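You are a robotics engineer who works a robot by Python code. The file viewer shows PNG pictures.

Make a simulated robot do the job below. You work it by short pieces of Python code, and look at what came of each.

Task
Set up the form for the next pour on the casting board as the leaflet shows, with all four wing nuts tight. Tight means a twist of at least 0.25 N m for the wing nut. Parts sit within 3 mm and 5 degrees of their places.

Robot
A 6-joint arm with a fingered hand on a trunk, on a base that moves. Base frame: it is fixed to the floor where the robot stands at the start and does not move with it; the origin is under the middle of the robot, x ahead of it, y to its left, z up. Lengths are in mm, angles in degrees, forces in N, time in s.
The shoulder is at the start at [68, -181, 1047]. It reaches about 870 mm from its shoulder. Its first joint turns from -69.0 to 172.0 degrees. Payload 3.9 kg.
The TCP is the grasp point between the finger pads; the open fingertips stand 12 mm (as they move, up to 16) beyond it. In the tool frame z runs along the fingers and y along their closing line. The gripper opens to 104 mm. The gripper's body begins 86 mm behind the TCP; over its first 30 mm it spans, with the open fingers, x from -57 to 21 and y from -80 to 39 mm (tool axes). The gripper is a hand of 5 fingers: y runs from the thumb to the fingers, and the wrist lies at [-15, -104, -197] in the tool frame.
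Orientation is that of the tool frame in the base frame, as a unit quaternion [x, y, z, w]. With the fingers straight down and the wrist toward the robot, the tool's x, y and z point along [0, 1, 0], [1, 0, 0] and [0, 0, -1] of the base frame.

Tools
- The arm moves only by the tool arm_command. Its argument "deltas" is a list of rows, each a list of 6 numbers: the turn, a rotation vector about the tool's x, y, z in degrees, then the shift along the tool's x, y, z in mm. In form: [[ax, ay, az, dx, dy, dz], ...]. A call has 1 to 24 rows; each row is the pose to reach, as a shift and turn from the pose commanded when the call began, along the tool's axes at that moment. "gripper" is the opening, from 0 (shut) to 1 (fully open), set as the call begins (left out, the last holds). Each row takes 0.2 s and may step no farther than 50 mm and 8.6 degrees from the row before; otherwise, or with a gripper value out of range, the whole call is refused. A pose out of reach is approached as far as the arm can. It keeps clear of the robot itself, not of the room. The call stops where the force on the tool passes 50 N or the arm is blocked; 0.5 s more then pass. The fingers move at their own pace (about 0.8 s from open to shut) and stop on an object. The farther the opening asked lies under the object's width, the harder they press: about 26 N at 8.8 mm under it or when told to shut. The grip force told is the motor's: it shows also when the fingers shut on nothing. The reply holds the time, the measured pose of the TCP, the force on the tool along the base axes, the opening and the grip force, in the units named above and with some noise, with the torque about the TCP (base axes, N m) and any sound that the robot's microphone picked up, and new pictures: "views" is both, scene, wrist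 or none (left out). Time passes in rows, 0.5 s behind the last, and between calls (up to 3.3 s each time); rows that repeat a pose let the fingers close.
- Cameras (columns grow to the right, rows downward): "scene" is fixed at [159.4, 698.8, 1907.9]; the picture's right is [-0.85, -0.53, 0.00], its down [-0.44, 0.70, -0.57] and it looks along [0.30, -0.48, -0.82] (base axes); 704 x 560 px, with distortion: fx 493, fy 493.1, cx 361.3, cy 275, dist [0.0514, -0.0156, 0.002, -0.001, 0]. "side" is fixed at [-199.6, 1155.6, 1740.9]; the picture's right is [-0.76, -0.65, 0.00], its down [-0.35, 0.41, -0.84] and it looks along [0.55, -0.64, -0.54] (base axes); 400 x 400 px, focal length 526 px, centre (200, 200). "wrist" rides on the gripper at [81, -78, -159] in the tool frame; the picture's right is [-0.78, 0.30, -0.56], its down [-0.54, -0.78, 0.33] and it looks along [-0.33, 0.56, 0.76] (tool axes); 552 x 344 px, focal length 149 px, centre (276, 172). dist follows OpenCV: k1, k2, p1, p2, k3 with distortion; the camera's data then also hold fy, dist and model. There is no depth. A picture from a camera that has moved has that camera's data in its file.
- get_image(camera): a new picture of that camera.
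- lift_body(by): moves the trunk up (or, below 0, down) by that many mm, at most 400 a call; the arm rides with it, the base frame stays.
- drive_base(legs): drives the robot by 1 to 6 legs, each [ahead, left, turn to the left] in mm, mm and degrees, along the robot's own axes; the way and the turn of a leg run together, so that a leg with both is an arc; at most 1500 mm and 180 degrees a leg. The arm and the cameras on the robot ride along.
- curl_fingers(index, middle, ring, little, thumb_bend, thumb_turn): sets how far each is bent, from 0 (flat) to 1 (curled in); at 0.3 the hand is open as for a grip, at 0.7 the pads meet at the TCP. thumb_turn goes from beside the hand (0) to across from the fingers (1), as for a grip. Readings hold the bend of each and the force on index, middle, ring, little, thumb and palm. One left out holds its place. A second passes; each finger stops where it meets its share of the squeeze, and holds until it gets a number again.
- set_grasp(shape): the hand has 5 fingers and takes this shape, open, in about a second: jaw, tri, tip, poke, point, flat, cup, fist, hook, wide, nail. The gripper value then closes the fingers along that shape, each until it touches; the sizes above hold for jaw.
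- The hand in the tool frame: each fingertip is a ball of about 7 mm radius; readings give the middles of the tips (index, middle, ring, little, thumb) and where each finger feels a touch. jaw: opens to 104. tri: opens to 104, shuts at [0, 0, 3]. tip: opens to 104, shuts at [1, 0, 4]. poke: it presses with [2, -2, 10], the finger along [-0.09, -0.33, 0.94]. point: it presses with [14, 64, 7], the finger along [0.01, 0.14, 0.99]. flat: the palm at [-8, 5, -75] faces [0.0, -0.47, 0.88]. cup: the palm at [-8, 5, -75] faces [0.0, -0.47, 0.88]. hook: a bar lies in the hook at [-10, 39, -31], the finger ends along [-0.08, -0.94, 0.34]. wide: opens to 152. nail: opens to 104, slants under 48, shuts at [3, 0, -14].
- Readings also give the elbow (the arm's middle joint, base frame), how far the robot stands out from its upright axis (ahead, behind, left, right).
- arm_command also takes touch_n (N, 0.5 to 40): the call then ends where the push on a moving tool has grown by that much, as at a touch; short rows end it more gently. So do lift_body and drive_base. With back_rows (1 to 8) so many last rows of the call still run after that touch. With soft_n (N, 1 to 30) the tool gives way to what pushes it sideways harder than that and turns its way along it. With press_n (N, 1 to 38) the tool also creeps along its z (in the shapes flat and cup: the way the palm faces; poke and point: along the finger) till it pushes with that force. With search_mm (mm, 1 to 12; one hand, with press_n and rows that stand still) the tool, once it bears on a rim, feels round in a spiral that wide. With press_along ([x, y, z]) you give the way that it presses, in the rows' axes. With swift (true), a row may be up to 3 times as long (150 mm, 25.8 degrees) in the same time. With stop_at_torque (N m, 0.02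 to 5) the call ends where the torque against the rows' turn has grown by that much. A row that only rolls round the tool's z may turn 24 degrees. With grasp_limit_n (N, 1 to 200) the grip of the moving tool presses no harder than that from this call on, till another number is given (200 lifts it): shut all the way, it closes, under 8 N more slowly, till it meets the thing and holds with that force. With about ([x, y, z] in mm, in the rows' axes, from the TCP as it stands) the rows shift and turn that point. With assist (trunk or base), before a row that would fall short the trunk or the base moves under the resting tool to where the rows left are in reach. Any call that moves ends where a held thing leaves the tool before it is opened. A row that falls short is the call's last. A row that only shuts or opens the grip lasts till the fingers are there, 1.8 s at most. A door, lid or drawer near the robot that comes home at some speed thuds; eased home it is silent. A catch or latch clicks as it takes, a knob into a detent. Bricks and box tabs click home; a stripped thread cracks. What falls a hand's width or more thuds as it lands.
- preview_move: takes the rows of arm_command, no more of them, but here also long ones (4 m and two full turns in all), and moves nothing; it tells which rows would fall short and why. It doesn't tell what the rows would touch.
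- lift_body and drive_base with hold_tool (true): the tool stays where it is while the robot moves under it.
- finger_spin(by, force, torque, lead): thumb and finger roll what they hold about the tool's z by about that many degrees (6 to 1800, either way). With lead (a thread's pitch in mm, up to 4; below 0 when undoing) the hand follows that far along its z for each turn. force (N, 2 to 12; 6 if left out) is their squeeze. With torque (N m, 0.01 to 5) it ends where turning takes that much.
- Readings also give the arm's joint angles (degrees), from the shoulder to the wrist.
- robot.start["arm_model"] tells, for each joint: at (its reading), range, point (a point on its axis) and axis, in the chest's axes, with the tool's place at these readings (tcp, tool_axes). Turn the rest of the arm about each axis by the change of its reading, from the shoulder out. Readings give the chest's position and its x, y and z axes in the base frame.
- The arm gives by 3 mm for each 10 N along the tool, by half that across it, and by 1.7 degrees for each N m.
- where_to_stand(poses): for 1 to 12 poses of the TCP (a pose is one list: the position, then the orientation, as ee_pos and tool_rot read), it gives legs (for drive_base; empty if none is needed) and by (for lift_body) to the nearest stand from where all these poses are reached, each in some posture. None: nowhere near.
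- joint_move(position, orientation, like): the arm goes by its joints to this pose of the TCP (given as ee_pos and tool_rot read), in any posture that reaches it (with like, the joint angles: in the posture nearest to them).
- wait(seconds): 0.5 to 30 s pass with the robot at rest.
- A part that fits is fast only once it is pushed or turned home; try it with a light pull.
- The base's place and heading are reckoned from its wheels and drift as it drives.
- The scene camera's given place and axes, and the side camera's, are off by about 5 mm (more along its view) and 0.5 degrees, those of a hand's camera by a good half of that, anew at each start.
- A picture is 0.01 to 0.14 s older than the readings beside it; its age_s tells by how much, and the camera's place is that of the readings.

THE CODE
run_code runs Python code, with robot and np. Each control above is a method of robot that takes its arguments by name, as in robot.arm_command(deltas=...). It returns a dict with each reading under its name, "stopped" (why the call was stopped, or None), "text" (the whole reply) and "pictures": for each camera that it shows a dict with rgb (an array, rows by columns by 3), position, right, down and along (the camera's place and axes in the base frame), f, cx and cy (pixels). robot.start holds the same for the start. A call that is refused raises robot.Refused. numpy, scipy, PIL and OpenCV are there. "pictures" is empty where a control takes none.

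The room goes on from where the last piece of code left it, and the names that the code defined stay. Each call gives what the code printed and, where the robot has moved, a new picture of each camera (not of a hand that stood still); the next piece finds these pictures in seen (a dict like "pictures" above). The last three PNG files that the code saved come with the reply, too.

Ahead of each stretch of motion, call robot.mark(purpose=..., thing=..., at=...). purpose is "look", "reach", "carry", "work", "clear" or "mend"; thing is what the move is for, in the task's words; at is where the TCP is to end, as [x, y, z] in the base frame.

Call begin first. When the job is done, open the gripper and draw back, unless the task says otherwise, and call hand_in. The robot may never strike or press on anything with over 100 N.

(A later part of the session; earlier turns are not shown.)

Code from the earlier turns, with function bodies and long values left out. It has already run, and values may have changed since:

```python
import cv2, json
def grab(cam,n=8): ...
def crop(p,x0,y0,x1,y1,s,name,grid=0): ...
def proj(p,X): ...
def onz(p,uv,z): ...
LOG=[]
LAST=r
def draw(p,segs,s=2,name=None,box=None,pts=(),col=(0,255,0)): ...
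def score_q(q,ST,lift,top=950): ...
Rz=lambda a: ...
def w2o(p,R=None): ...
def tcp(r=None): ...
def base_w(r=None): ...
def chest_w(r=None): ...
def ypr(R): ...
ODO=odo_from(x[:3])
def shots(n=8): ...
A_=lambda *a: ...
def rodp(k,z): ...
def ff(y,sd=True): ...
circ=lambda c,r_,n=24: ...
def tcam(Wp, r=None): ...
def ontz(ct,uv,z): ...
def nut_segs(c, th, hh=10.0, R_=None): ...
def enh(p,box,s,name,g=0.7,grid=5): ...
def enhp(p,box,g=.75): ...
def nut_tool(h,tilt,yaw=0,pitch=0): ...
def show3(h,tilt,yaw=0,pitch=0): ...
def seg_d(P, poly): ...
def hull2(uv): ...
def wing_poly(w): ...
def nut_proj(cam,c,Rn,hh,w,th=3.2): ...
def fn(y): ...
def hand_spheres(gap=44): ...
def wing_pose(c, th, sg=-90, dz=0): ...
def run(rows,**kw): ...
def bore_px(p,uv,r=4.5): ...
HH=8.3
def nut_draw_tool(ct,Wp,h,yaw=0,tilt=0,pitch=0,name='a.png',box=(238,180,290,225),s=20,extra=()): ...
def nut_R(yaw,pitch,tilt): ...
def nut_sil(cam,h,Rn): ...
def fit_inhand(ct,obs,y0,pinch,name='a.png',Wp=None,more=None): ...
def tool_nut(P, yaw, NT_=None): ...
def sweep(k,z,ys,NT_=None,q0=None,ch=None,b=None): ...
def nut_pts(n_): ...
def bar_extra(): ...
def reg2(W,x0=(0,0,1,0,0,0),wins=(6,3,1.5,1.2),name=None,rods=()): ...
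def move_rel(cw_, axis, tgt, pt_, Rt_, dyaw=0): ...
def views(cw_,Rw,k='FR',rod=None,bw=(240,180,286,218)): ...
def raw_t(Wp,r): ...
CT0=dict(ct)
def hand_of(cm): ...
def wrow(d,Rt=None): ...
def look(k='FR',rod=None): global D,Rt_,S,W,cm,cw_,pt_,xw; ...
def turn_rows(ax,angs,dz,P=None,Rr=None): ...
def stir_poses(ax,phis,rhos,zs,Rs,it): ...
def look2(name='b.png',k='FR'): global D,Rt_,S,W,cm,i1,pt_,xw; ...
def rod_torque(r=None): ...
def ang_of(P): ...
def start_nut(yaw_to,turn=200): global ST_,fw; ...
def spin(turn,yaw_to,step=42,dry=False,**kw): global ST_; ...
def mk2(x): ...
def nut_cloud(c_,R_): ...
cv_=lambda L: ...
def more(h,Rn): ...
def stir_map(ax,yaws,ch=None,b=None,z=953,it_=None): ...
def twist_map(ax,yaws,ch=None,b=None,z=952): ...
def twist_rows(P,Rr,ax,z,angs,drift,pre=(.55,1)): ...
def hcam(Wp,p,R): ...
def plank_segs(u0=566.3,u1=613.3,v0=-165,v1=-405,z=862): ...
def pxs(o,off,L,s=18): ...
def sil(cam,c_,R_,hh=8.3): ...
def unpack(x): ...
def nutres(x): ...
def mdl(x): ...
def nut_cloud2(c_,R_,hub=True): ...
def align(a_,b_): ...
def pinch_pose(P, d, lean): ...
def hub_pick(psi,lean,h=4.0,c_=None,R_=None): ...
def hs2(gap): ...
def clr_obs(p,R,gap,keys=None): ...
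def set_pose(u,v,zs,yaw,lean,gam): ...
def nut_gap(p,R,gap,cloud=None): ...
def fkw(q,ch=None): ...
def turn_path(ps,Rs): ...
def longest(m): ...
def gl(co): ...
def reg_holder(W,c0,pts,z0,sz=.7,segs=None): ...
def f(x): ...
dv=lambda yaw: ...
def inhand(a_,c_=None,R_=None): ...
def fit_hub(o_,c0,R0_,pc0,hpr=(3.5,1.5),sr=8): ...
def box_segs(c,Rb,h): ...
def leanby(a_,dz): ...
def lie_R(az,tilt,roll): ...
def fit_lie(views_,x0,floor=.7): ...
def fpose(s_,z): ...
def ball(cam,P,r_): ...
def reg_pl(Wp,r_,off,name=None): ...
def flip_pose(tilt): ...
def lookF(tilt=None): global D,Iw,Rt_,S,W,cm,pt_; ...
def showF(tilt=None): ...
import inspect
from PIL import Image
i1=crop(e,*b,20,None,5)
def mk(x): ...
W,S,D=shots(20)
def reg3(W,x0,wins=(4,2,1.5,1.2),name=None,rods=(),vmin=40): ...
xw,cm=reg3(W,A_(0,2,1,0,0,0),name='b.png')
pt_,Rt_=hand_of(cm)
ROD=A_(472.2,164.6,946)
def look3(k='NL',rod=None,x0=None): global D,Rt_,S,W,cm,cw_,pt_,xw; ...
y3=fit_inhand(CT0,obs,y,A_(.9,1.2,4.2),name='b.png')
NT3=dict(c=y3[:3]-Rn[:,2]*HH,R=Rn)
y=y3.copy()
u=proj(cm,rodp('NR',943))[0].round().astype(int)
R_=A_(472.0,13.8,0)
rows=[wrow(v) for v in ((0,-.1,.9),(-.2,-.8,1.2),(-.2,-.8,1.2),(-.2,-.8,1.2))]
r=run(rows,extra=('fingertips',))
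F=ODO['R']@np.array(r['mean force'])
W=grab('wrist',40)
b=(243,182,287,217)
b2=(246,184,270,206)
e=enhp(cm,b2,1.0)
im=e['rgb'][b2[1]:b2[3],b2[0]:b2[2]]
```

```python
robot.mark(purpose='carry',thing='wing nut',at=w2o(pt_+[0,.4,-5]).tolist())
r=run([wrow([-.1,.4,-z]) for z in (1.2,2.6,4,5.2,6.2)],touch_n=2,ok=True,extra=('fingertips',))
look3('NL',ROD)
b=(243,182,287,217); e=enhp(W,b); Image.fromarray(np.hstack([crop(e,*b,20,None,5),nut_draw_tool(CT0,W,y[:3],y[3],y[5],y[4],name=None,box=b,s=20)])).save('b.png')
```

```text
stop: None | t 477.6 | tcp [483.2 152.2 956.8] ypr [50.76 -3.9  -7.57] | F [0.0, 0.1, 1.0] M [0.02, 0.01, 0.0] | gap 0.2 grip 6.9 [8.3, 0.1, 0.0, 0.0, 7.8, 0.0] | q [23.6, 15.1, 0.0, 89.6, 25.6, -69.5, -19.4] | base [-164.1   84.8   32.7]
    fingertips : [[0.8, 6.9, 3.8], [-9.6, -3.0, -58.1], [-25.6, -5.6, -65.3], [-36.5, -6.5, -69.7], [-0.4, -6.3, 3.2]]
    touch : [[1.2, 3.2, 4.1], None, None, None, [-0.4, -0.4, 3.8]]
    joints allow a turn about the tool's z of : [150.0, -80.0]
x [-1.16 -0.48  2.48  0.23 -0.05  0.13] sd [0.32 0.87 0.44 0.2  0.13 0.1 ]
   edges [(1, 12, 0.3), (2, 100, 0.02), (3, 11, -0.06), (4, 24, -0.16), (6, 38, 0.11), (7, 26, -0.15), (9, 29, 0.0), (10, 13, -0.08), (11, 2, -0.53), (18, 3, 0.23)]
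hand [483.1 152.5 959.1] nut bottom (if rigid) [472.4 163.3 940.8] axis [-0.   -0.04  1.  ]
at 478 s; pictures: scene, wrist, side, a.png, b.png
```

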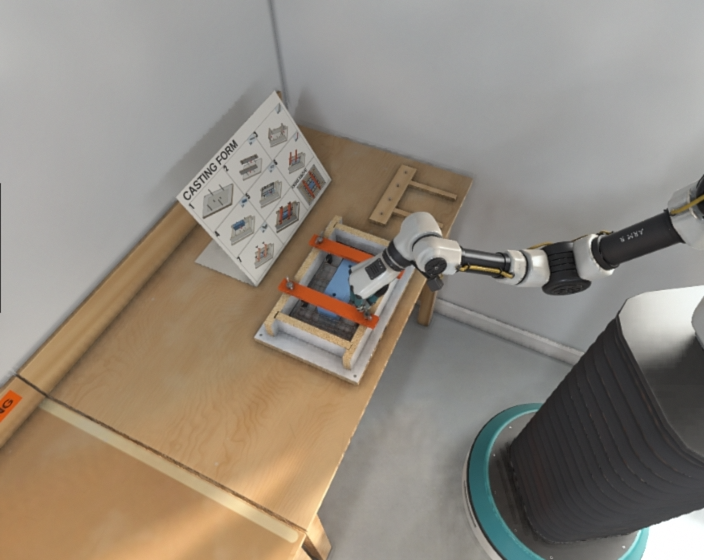

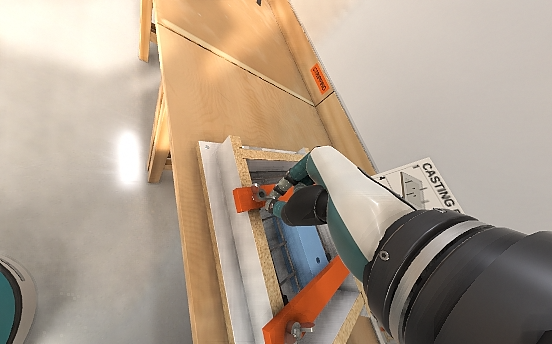

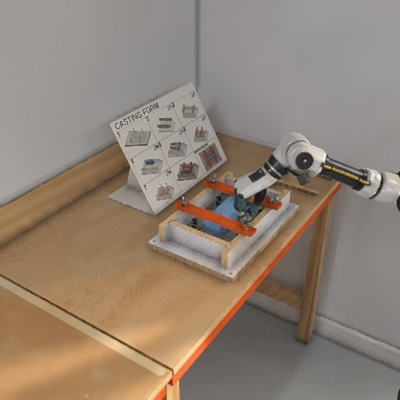

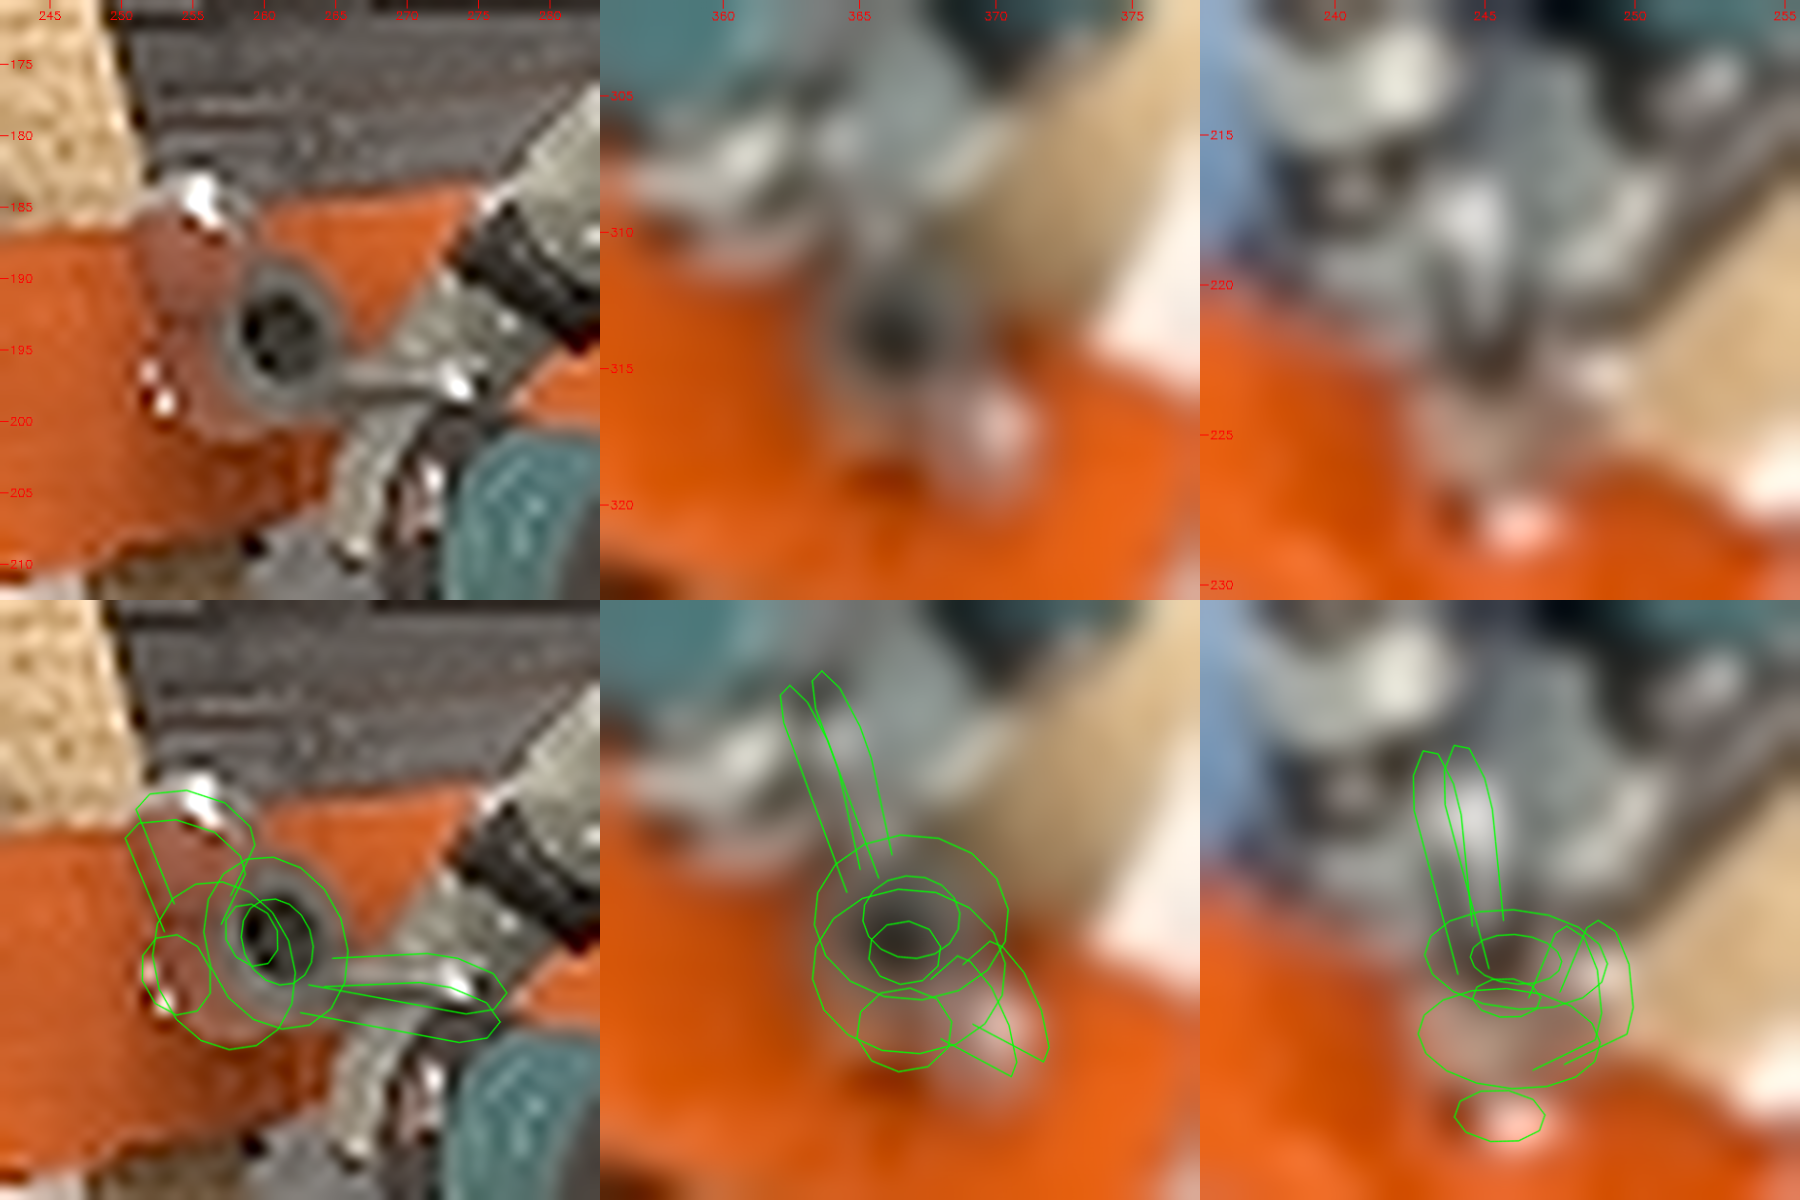

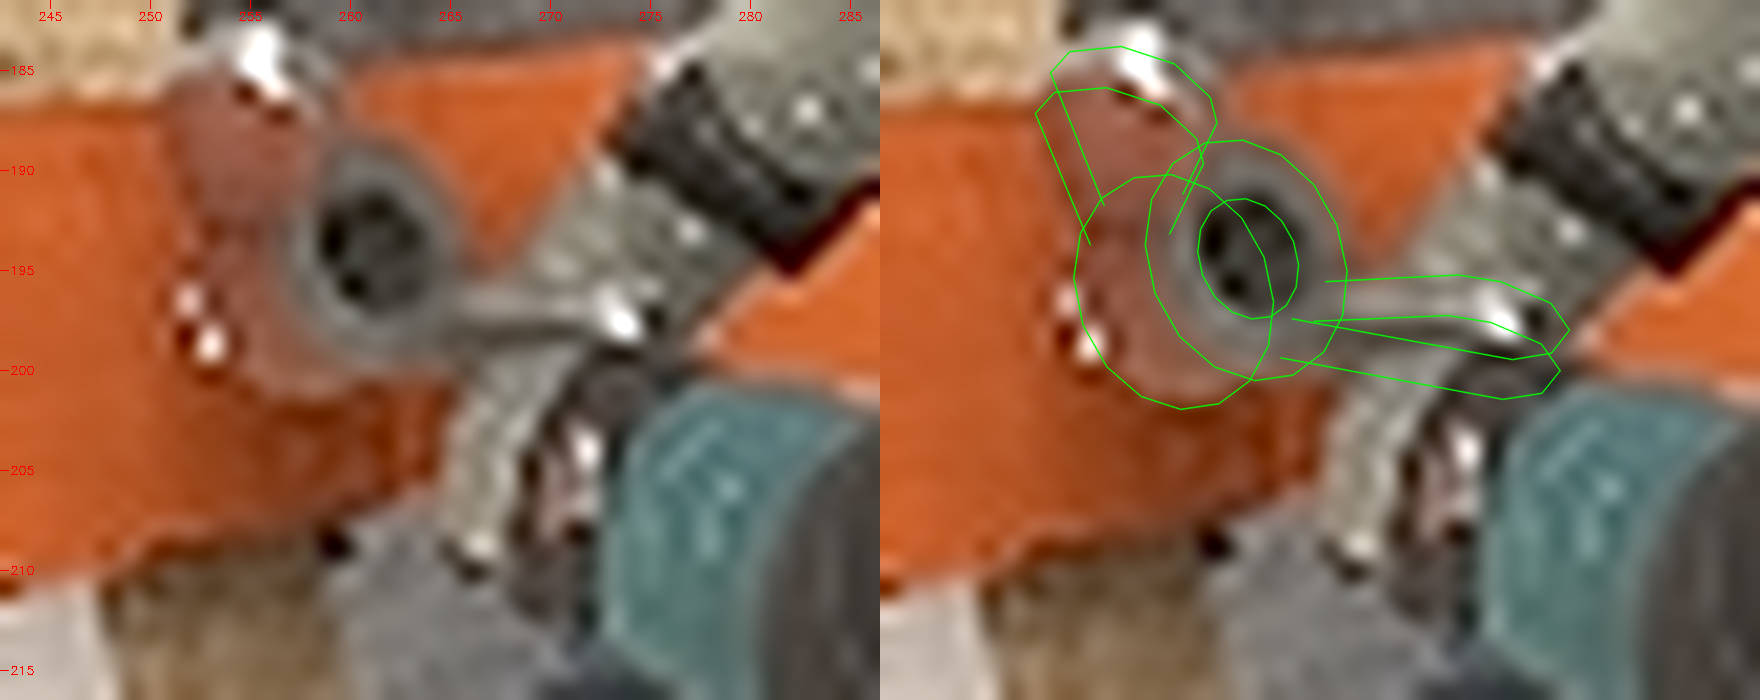

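```python
AX=A_(472.4,164.0); ROD=A_(472.4,164.0,946); cw_=A_(472.4,164.0,940.3)
robot.mark(purpose='work',thing='wing nut',at=w2o(A_(AX[0],AX[1],953)).tolist())
r=start_nut(58)
def look4():
    global W,S,D,xw,cm,pt_,Rt_,i1
    W,S,D=shots(16); xw,cm=reg3(W,xw); pt_,Rt_=hand_of(cm); i1=pt_+Rt_@A_(*LAST['fingertips'][0])
    print('hand',pt_.round(1),'index',i1.round(1),'rho',np.hypot(*(i1[:2]-AX)).round(1),'phi',np.degrees(np.arctan2(*(i1[:2]-AX)[::-1])).round(0))
look4(); print('planned',ST_['pose'][0].round(1),ST_['phi'])
views(A_(AX[0],AX[1],939.5),Rz(ST_['phi']-32),'NL',rod=ROD)
```

```text
check: joint margin 33, self 63 mm, room 138 mm, |q6| 69 end q [ 23.  16.  93.  31. -82. -22.]
  clear: [('bar1', 14, [0, 30, 4]), ('wN', 20, [0, -30, 3]), ('mesh', 50, [0, 30, 4])]
wing at release -36.445802192106854
stop: None | t 482.7 | tcp [440.6 143.3 956. ] ypr [57.84 -0.32  0.4 ] | F [-1.0, -1.9, 1.4] M [0.06, -0.03, -0.01] | gap 44.0 grip 0.0 [3.0, 0.0, 0.0, 0.1, 0.1, 0.0] | q [23.0, 15.8, 0.0, 93.9, 30.0, -82.6, -21.5] | base [-164.2   84.8   32.7]
    fingertips : [[0.9, 29.3, 3.6], [-8.0, -4.4, -47.4], [-24.9, -6.6, -55.7], [-36.0, -8.6, -61.7], [0.0, -32.3, 3.1]]
    touch : [[-1.5, 40.0, -5.3], None, None, None, None]
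    joints allow a turn about the tool's z of : [170.0, -80.0]
x [-0.35 -0.45  1.54  0.54 -0.04  0.38] sd [0.55 1.44 0.66 0.28 0.21 0.16]
   edges [(3, 88, -0.01), (4, 9, 0.05), (5, 12, -0.06), (6, 6, 0.22), (7, 18, 0.1), (8, 22, -0.05), (9, 11, -0.04), (10, 18, -0.07), (11, 2, -0.09), (12, 1, -0.32)]
hand [440.  143.2 957.8] index [454.7 168.6 954.3] rho 18.3 phi 165.0
planned [440.5 145.1 958.7] -204.44580219210684
at 483 s; pictures: scene, wrist, side, a.png
```

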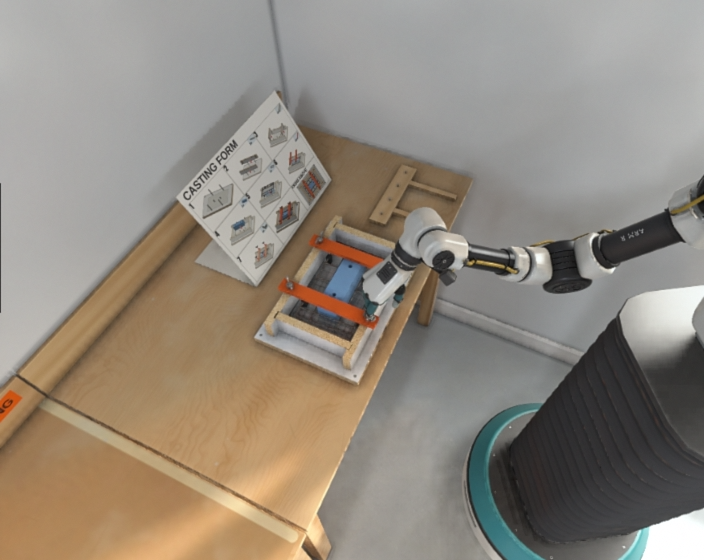

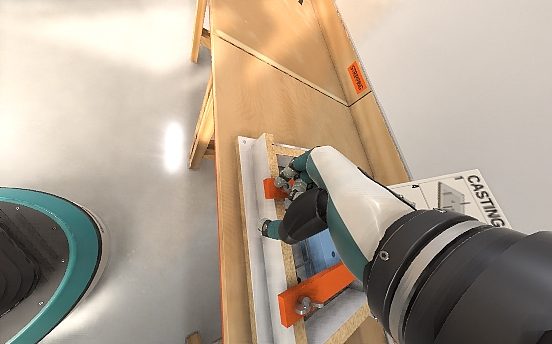

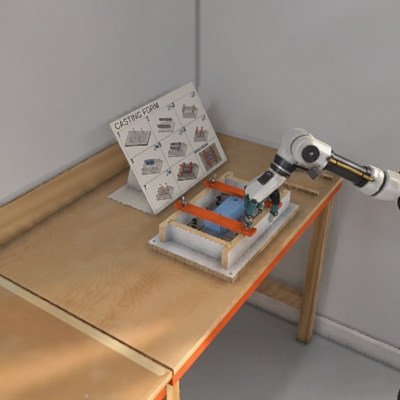

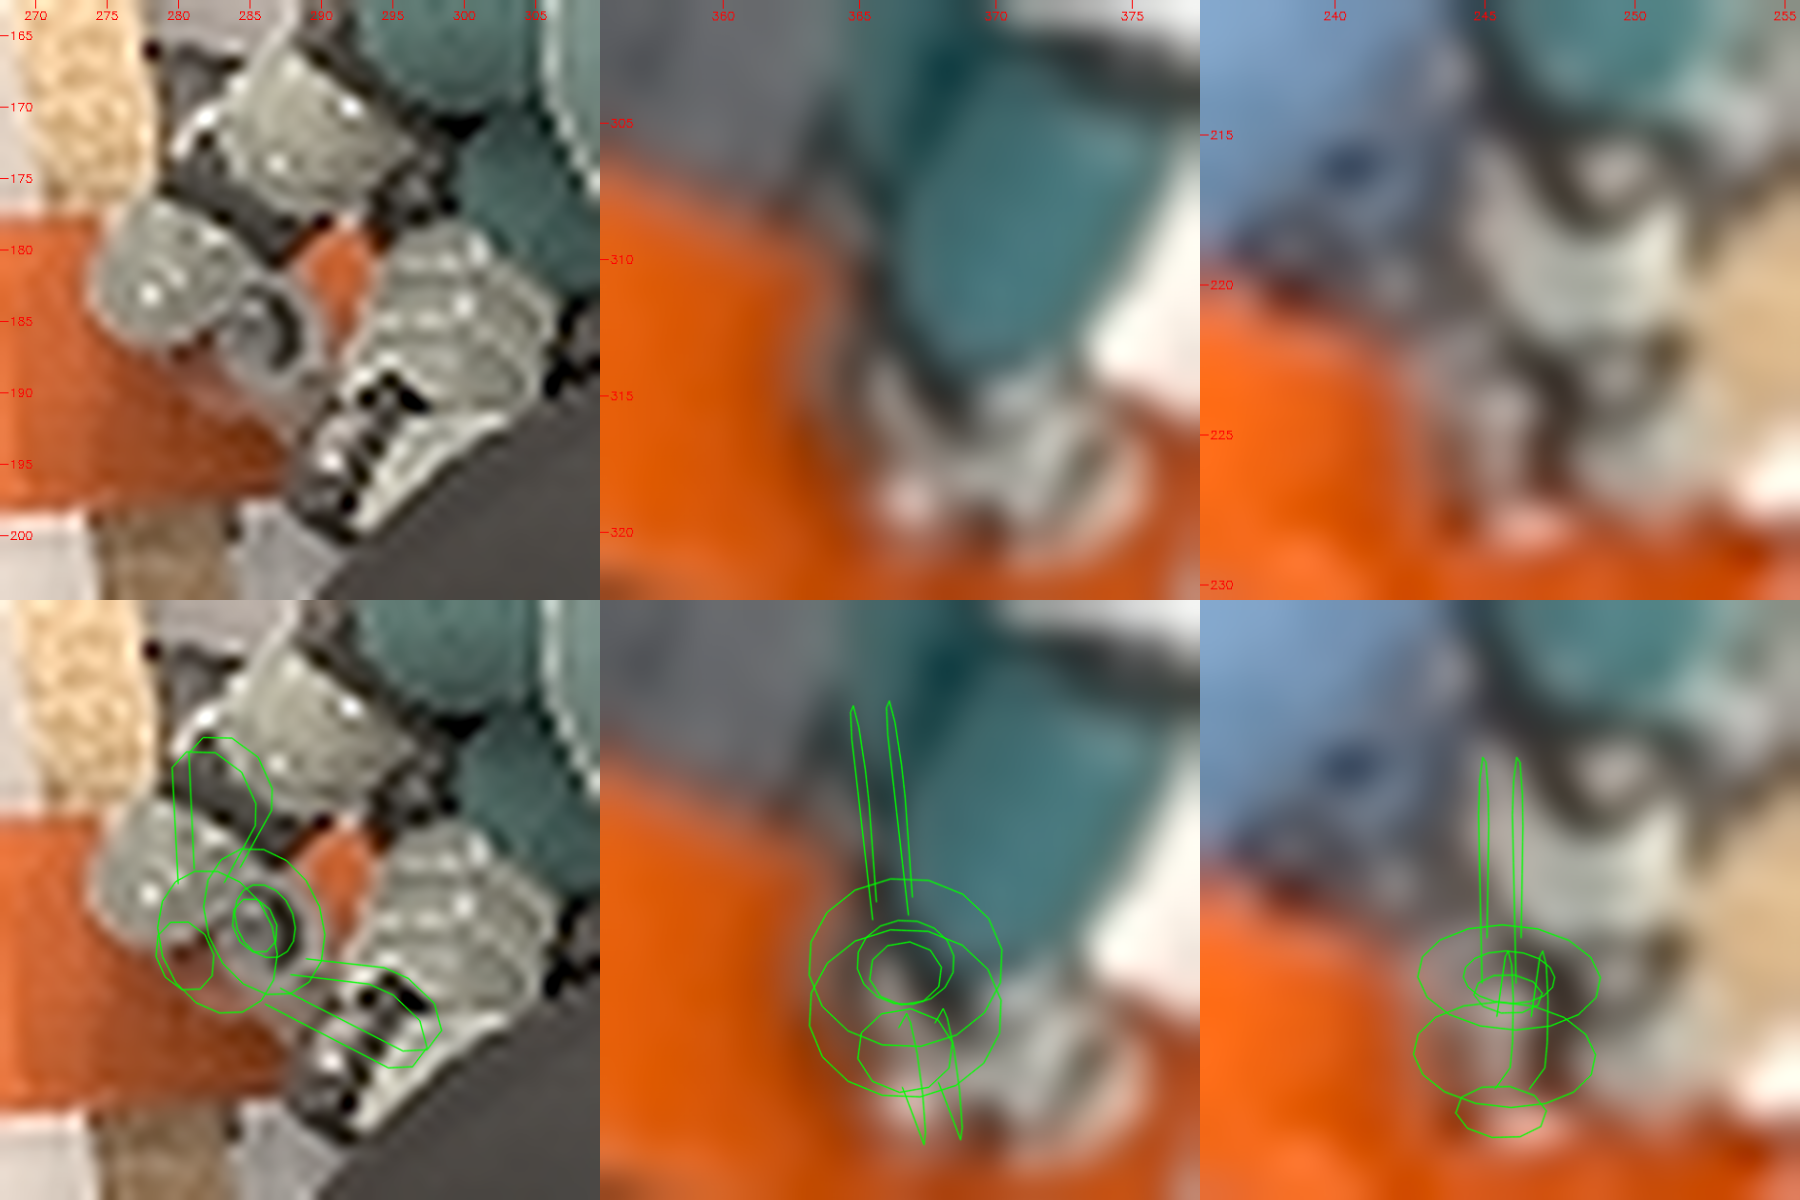

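```python
for r_ in LOG:
    if r_['shape']=='tip' and 40<r_['finger_gap']<50 and r_['t']>284: print(r_['t'],tcp(r_)[0].round(1),ypr(tcp(r_)[1]).round(0),r_['wrist_force'],r_['finger forces'][0],r_.get('touch',[None])[0],str(r_['stopped'])[:18])
rf=onz(cm,(285.7,185.9),946); print('rod tip',rf)
```

```text
289.5 [631.   43.5 955. ] [-39.   1.  -4.] [0.5, 1.0, -1.2] 0.1 None stopped in row 10:
291.3 [642.6  47.2 953.7] [-40.   1.  -4.] [-4.8, -1.8, 1.9] 5.7 [2.7, 37.5, 1.5] None
297.9 [655.2  15.  955.4] [16.  0. -0.] [-0.7, 1.6, 0.0] 2.0 [-6.6, 30.9, 4.0] None
303.1 [652.5  14.6 950.3] [16.  1. -0.] [-0.8, 2.5, -0.2] 2.3 [-6.1, 31.3, 3.7] None
307.1 [624.1   5.7 953. ] [14.  0.  0.] [-1.1, -4.7, 0.4] 4.5 [5.6, 35.3, -2.6] stopped in row 8: 
340.0 [638.2 175.9 958.4] [10.  0.  0.] [-3.1, -0.3, 0.7] 2.5 [-3.4, 38.3, -3.5] None
345.8 [629.4 142.7 955.5] [50.  0.  0.] [-0.9, -2.0, 0.8] 2.6 [1.6, 34.9, -1.7] None
353.0 [665.2 148.5 951. ] [63.  1. -0.] [-1.1, 2.0, 0.8] 3.2 [-5.0, 29.2, 3.9] stopped in row 18:
354.7 [669.1 163.5 951.9] [62.  1. -0.] [-0.2, -0.2, 0.3] 0.1 None None
393.3 [431.3  28.2 957.8] [ 3. -0. -0.] [-2.1, -1.2, 1.2] 3.0 [0.3, 40.9, -2.9] None
398.8 [421.6   7.9 951.6] [ 1. -0. -0.] [1.9, -1.8, 0.5] 1.9 [4.7, 35.8, -5.6] None
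405.5 [436.8  29.2 951.7] [ 2. -0. -0.] [-7.5, 0.1, 1.0] 6.9 [-0.4, 39.8, -4.1] stopped in row 17:
482.7 [440.6 143.3 956. ] [58. -0.  0.] [-1.0, -1.9, 1.4] 3.0 [-1.5, 40.0, -5.3] None
rod tip [472.86 163.03 946.  ]
at 483 s; pictures: none, as the robot has not moved
```

```python
ST_['pose']=(ST_['pose'][0]+0.8*A_(-.9,-.8,-.9),ST_['pose'][1])
r=spin(1000,58)
look4(); print('planned',ST_['pose'][0].round(1),ST_['phi'],ST_['phi']%360)
views(A_(AX[0],AX[1],936),Rz(ST_['phi']-32),'NL',rod=ROD)
```

```text
check: joint margin 33, self 65 mm, room 140 mm, |q6| 79 end q [ 22.  20.  93.  35. -81. -22.]
  clear: [('bar1', 10, [0, 30, 4]), ('wN', 21, [0, 30, 4]), ('mesh', 47, [0, 30, 4])]
stop: None | t 488.3 | tcp [448.5 123.  953.7] ypr [57.48 -0.44  0.37] | F [3.1, -0.3, 0.1] M [-0.01, 0.06, -0.09] | gap 47.1 grip 0.0 [3.0, 0.1, 0.0, 0.1, 0.0, 0.1] | q [22.1, 19.5, 0.0, 93.7, 33.4, -81.2, -21.5] | base [-164.    84.8   32.7]
    fingertips : [[-0.9, 29.1, 2.9], [-8.0, -4.4, -47.4], [-24.9, -6.6, -55.7], [-36.0, -8.6, -61.7], [0.0, -32.3, 3.1]]
    touch : [[4.4, 34.1, -4.2], None, None, None, None]
    joints allow a turn about the tool's z of : [170.0, -80.0]
x [ 0.35  0.78  1.34  0.37 -0.06  0.29] sd [0.37 1.19 0.5  0.22 0.14 0.13]
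   edges [(1, 3, 0.19), (2, 4, 0.31), (3, 106, 0.02), (4, 9, 0.02), (5, 11, -0.3), (6, 15, 0.19), (7, 14, 0.06), (8, 21, -0.07), (9, 19, -0.02), (10, 15, -0.11), (11, 10, -0.06), (12, 2, -0.55), (20, 1, -0.31)]
hand [449.  123.1 955.3] index [465.2 147.2 952.5] rho 18.3 phi -113.0
planned [446.5 123.2 955.2] -1204.4458021921068 235.55419780789316
at 489 s; pictures: scene, wrist, side, a.png
```

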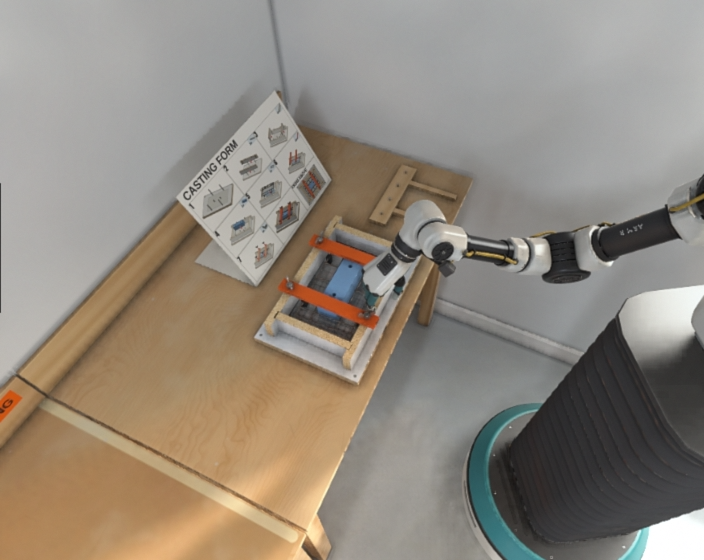

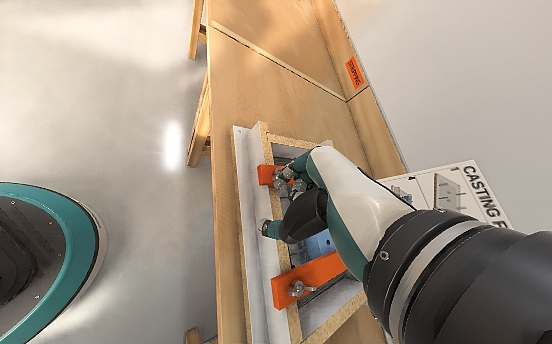

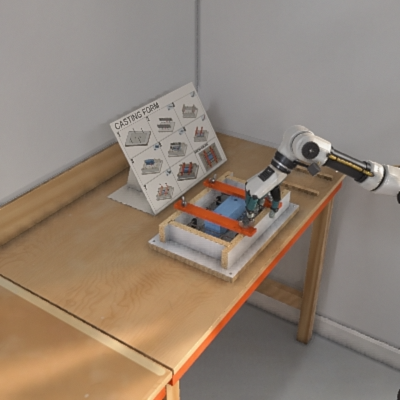

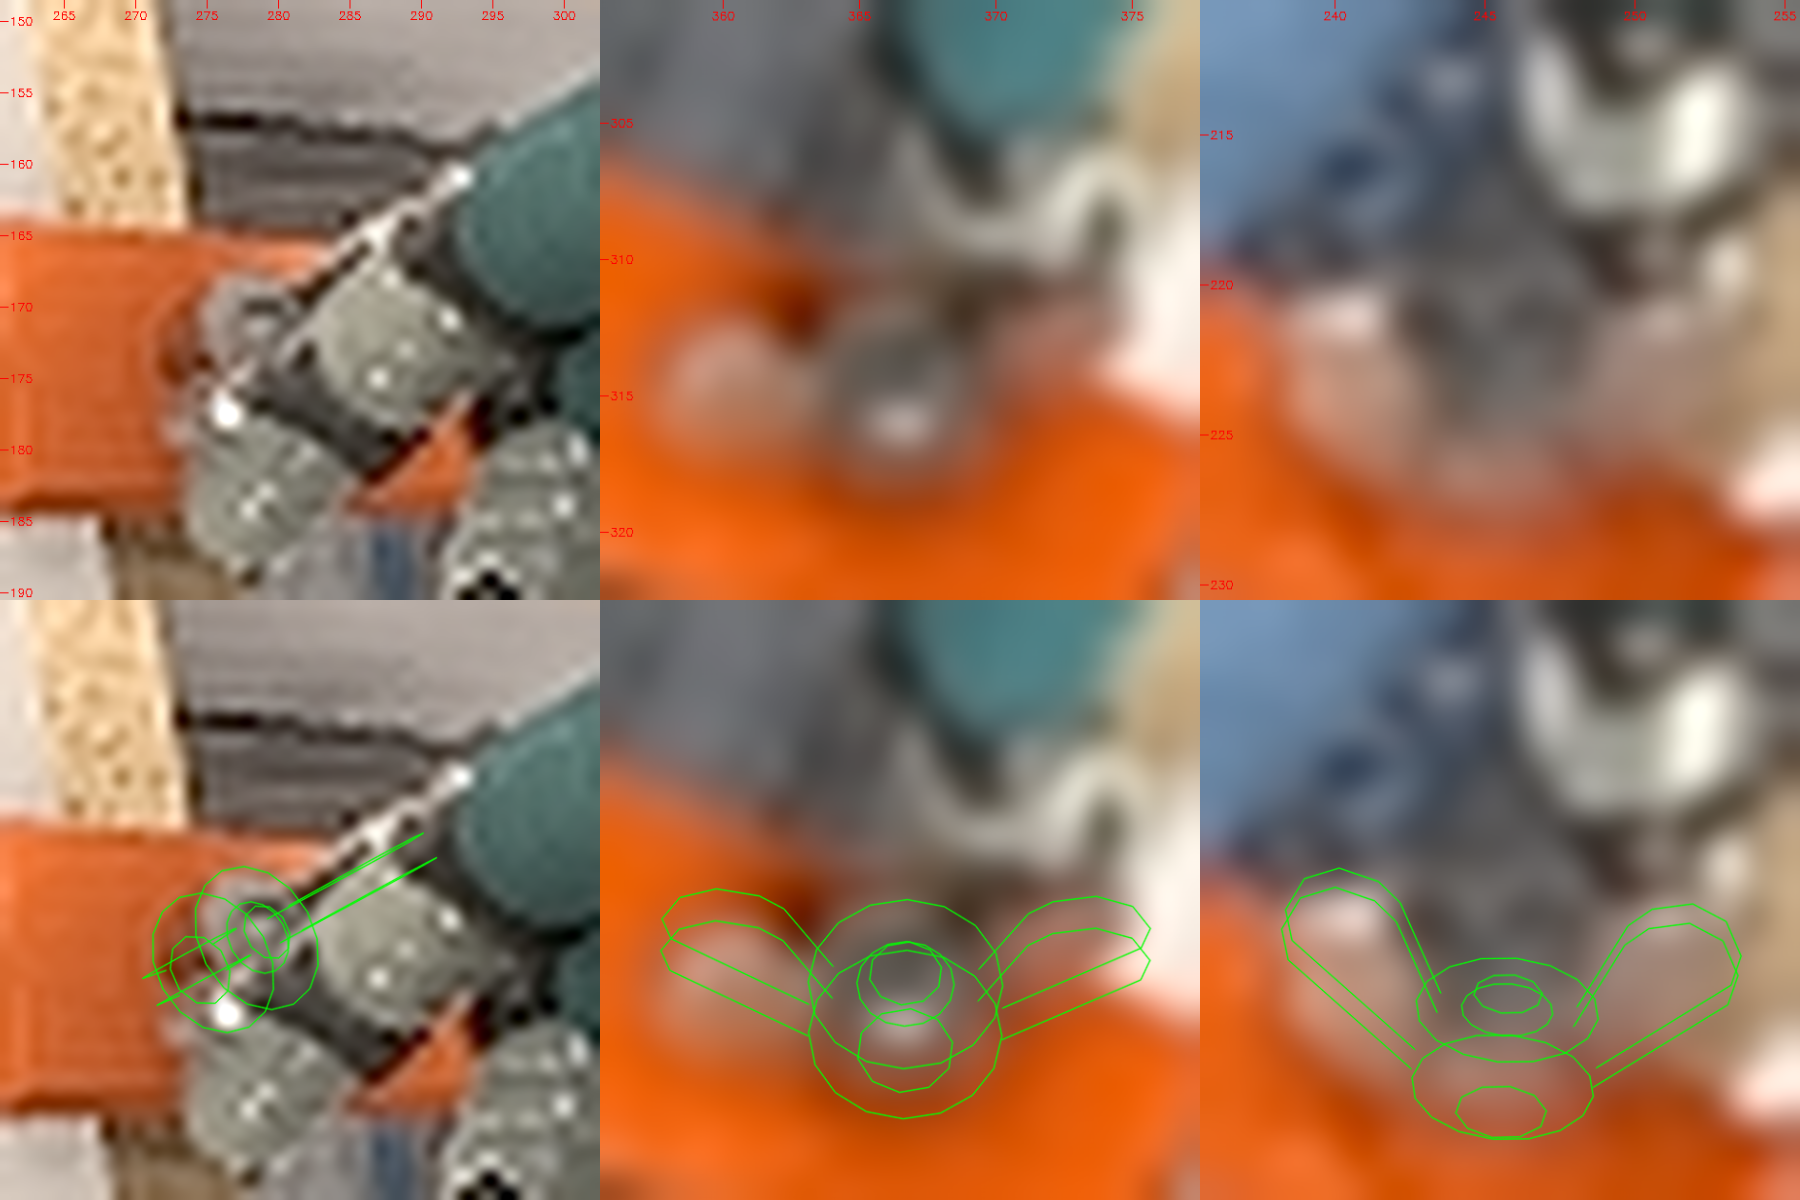

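```python
ph0=ST_['phi']
r=spin(690,62,step=30,touch_n=9,ok=True)
look4()
phi=np.degrees(np.arctan2(*(i1[:2]-AX)[::-1]))
views(A_(AX[0],AX[1],933.3),Rz(phi-35),'NL',rod=ROD)
```

```text
check: joint margin 33, self 65 mm, room 138 mm, |q6| 80 end q [ 24.  22.  90.  39. -81. -27.]
  clear: [('bar1', 8, [0, 30, 4]), ('wN', 19, [0, 30, 4]), ('mesh', 44, [0, 30, 4])]
stop: None | t 498.0 | tcp [461.3 119.  950.8] ypr [61.45 -0.16  0.2 ] | F [7.3, 3.3, -0.6] M [0.02, -0.05, -0.19] | gap 50.4 grip 0.0 [7.9, 0.0, 0.1, 0.0, 0.0, 0.0] | q [24.1, 21.1, 0.0, 89.9, 37.7, -80.8, -26.6] | base [-164.    84.8   32.7]
    fingertips : [[-1.0, 34.6, 3.7], [-8.0, -4.4, -47.4], [-24.9, -6.6, -55.7], [-36.0, -8.6, -61.7], [0.0, -32.3, 3.1]]
    touch : [[1.3, 32.4, 4.5], None, None, None, None]
    joints allow a turn about the tool's z of : [170.0, -70.0]
x [-0.93 -2.68  2.31  0.88  0.14  0.49] sd [0.54 1.49 0.68 0.27 0.24 0.14]
   edges [(1, 4, -0.58), (2, 2, 0.75), (3, 107, 0.02), (4, 8, -0.07), (5, 12, 0.22), (6, 14, -0.0), (7, 20, -0.01), (8, 17, -0.13), (9, 15, -0.04), (10, 10, -0.01), (11, 1, -0.39)]
hand [461.  117.3 953.2] index [478.1 147.4 949.9] rho 17.5 phi -71.0
at 498 s; pictures: scene, wrist, side, a.png
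```

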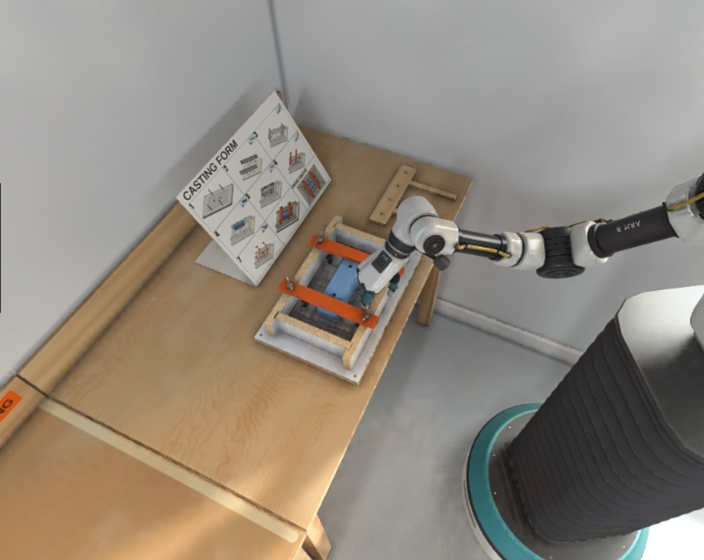

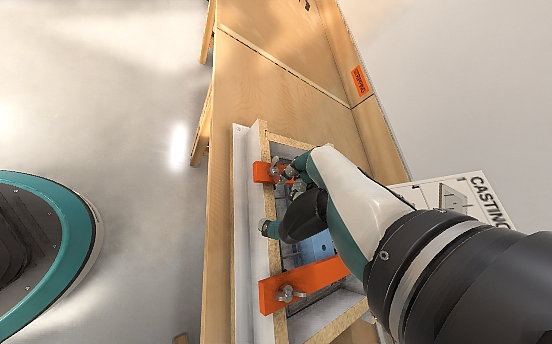

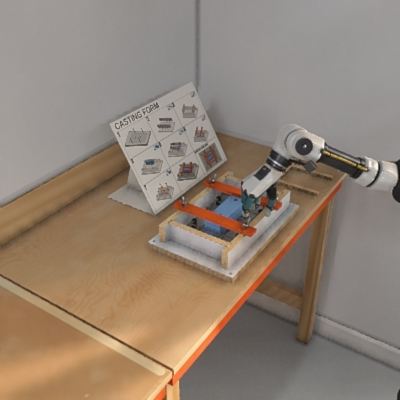

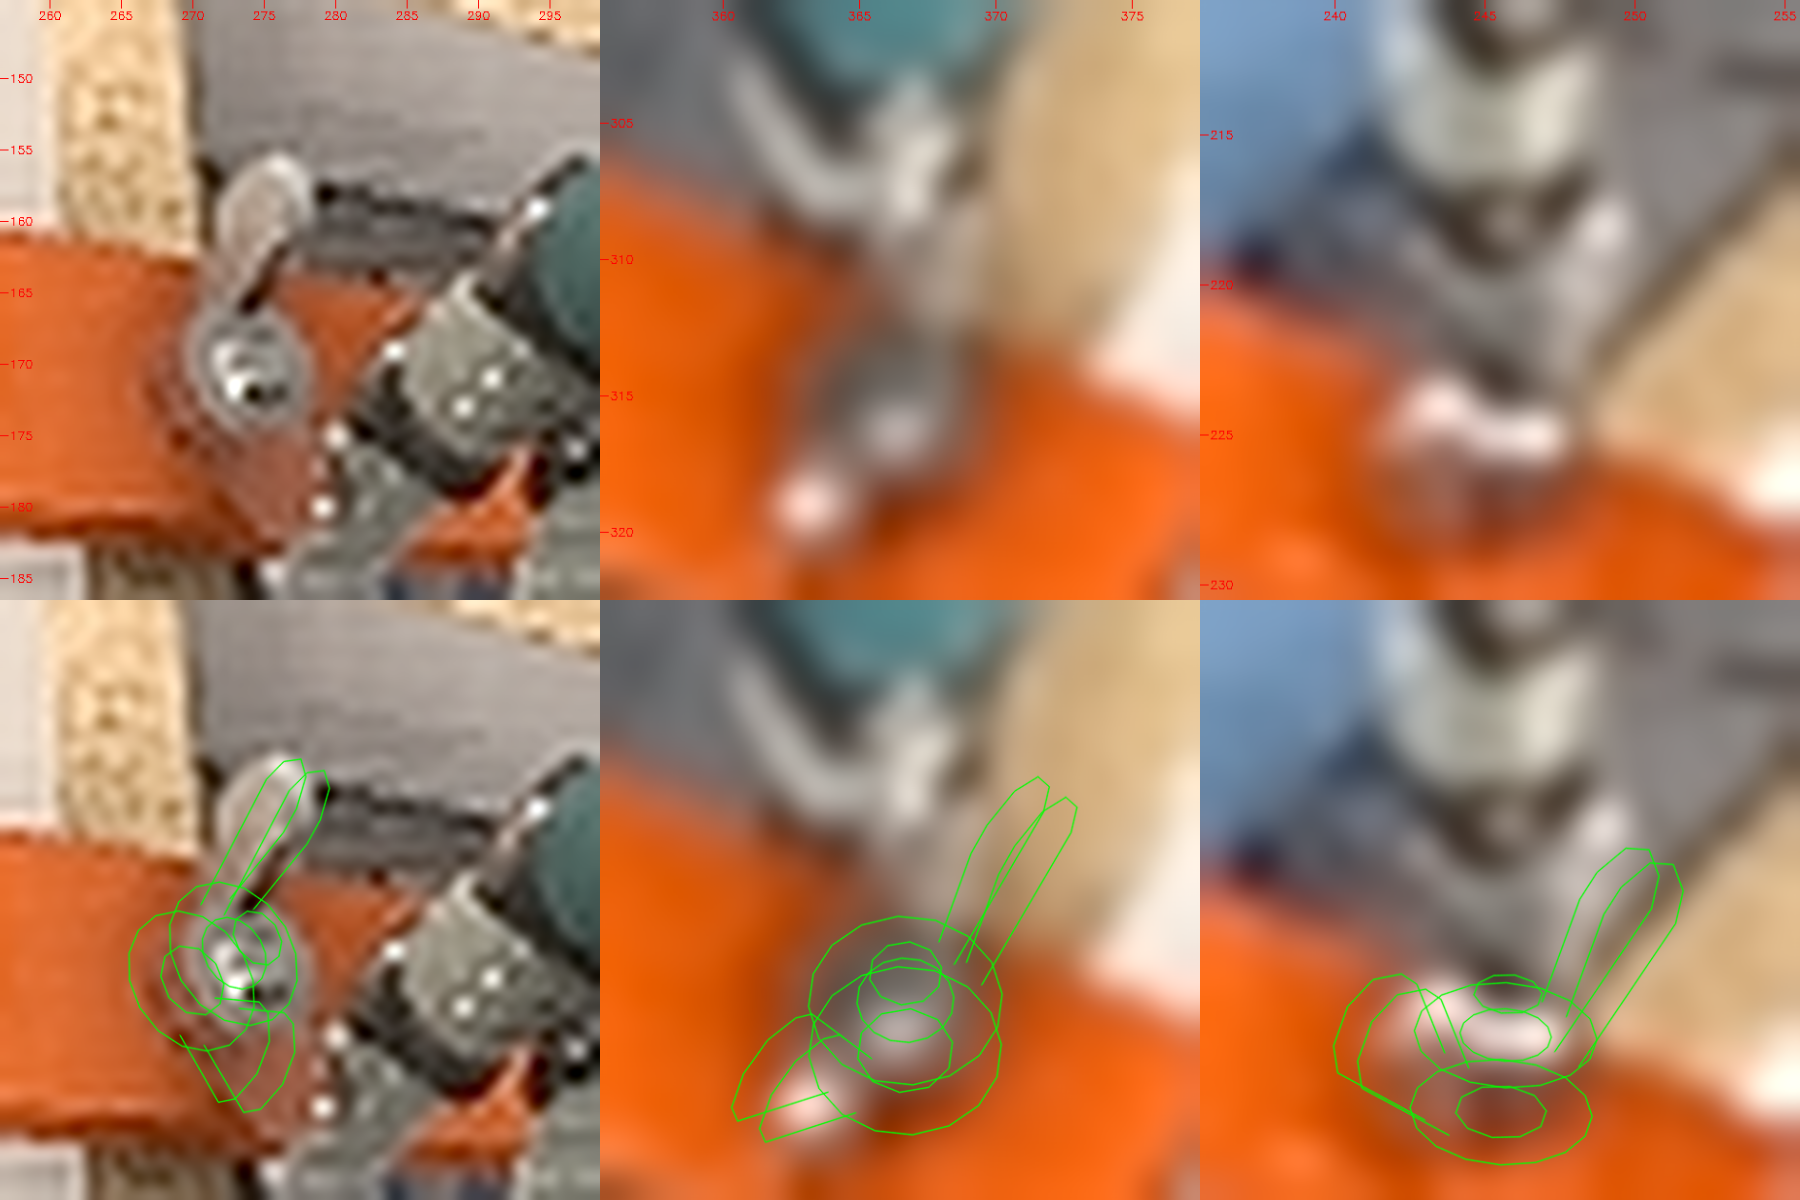

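```python
rf=onz(cm,(273.75,170.3),941.6); print(rf)
u=proj(cm,rf)[0].round().astype(int); b=(u[0]-14,u[1]-19,u[0]+14,u[1]+17); e=enhp(cm,b)
c_=A_(rf[0],rf[1],933.3)
Image.fromarray(np.hstack([draw(e,nut_segs(c_,t_,HH),16,None,box=b) for t_ in (82,88,94,100)])).save('a.png')
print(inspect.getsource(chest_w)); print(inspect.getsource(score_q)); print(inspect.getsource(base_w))
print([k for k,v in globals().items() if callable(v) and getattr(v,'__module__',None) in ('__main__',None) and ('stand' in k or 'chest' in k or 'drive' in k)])
twist_map(AX,[125,120,115,110,105])
```

```text
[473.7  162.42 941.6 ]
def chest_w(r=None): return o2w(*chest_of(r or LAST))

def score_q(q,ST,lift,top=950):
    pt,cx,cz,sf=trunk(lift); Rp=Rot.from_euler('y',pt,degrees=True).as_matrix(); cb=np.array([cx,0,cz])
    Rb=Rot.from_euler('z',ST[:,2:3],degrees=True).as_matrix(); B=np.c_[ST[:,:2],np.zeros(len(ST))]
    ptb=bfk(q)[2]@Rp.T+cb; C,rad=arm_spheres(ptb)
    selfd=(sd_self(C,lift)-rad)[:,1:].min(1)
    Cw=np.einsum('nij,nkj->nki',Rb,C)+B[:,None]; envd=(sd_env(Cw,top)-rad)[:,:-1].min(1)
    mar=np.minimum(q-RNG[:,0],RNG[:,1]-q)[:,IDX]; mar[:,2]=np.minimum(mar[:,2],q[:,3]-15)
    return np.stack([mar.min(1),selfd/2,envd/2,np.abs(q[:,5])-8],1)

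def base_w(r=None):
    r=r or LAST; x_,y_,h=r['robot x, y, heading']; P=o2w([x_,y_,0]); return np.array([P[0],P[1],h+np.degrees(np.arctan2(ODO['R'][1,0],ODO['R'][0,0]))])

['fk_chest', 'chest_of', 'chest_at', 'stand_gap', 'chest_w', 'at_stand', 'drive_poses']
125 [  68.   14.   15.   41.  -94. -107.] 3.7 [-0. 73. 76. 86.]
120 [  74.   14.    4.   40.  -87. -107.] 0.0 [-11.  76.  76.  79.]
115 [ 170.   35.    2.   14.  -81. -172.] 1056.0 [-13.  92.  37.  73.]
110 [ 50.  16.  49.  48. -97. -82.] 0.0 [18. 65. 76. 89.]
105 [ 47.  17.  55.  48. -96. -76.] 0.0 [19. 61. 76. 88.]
at 498 s; pictures: a.png
```

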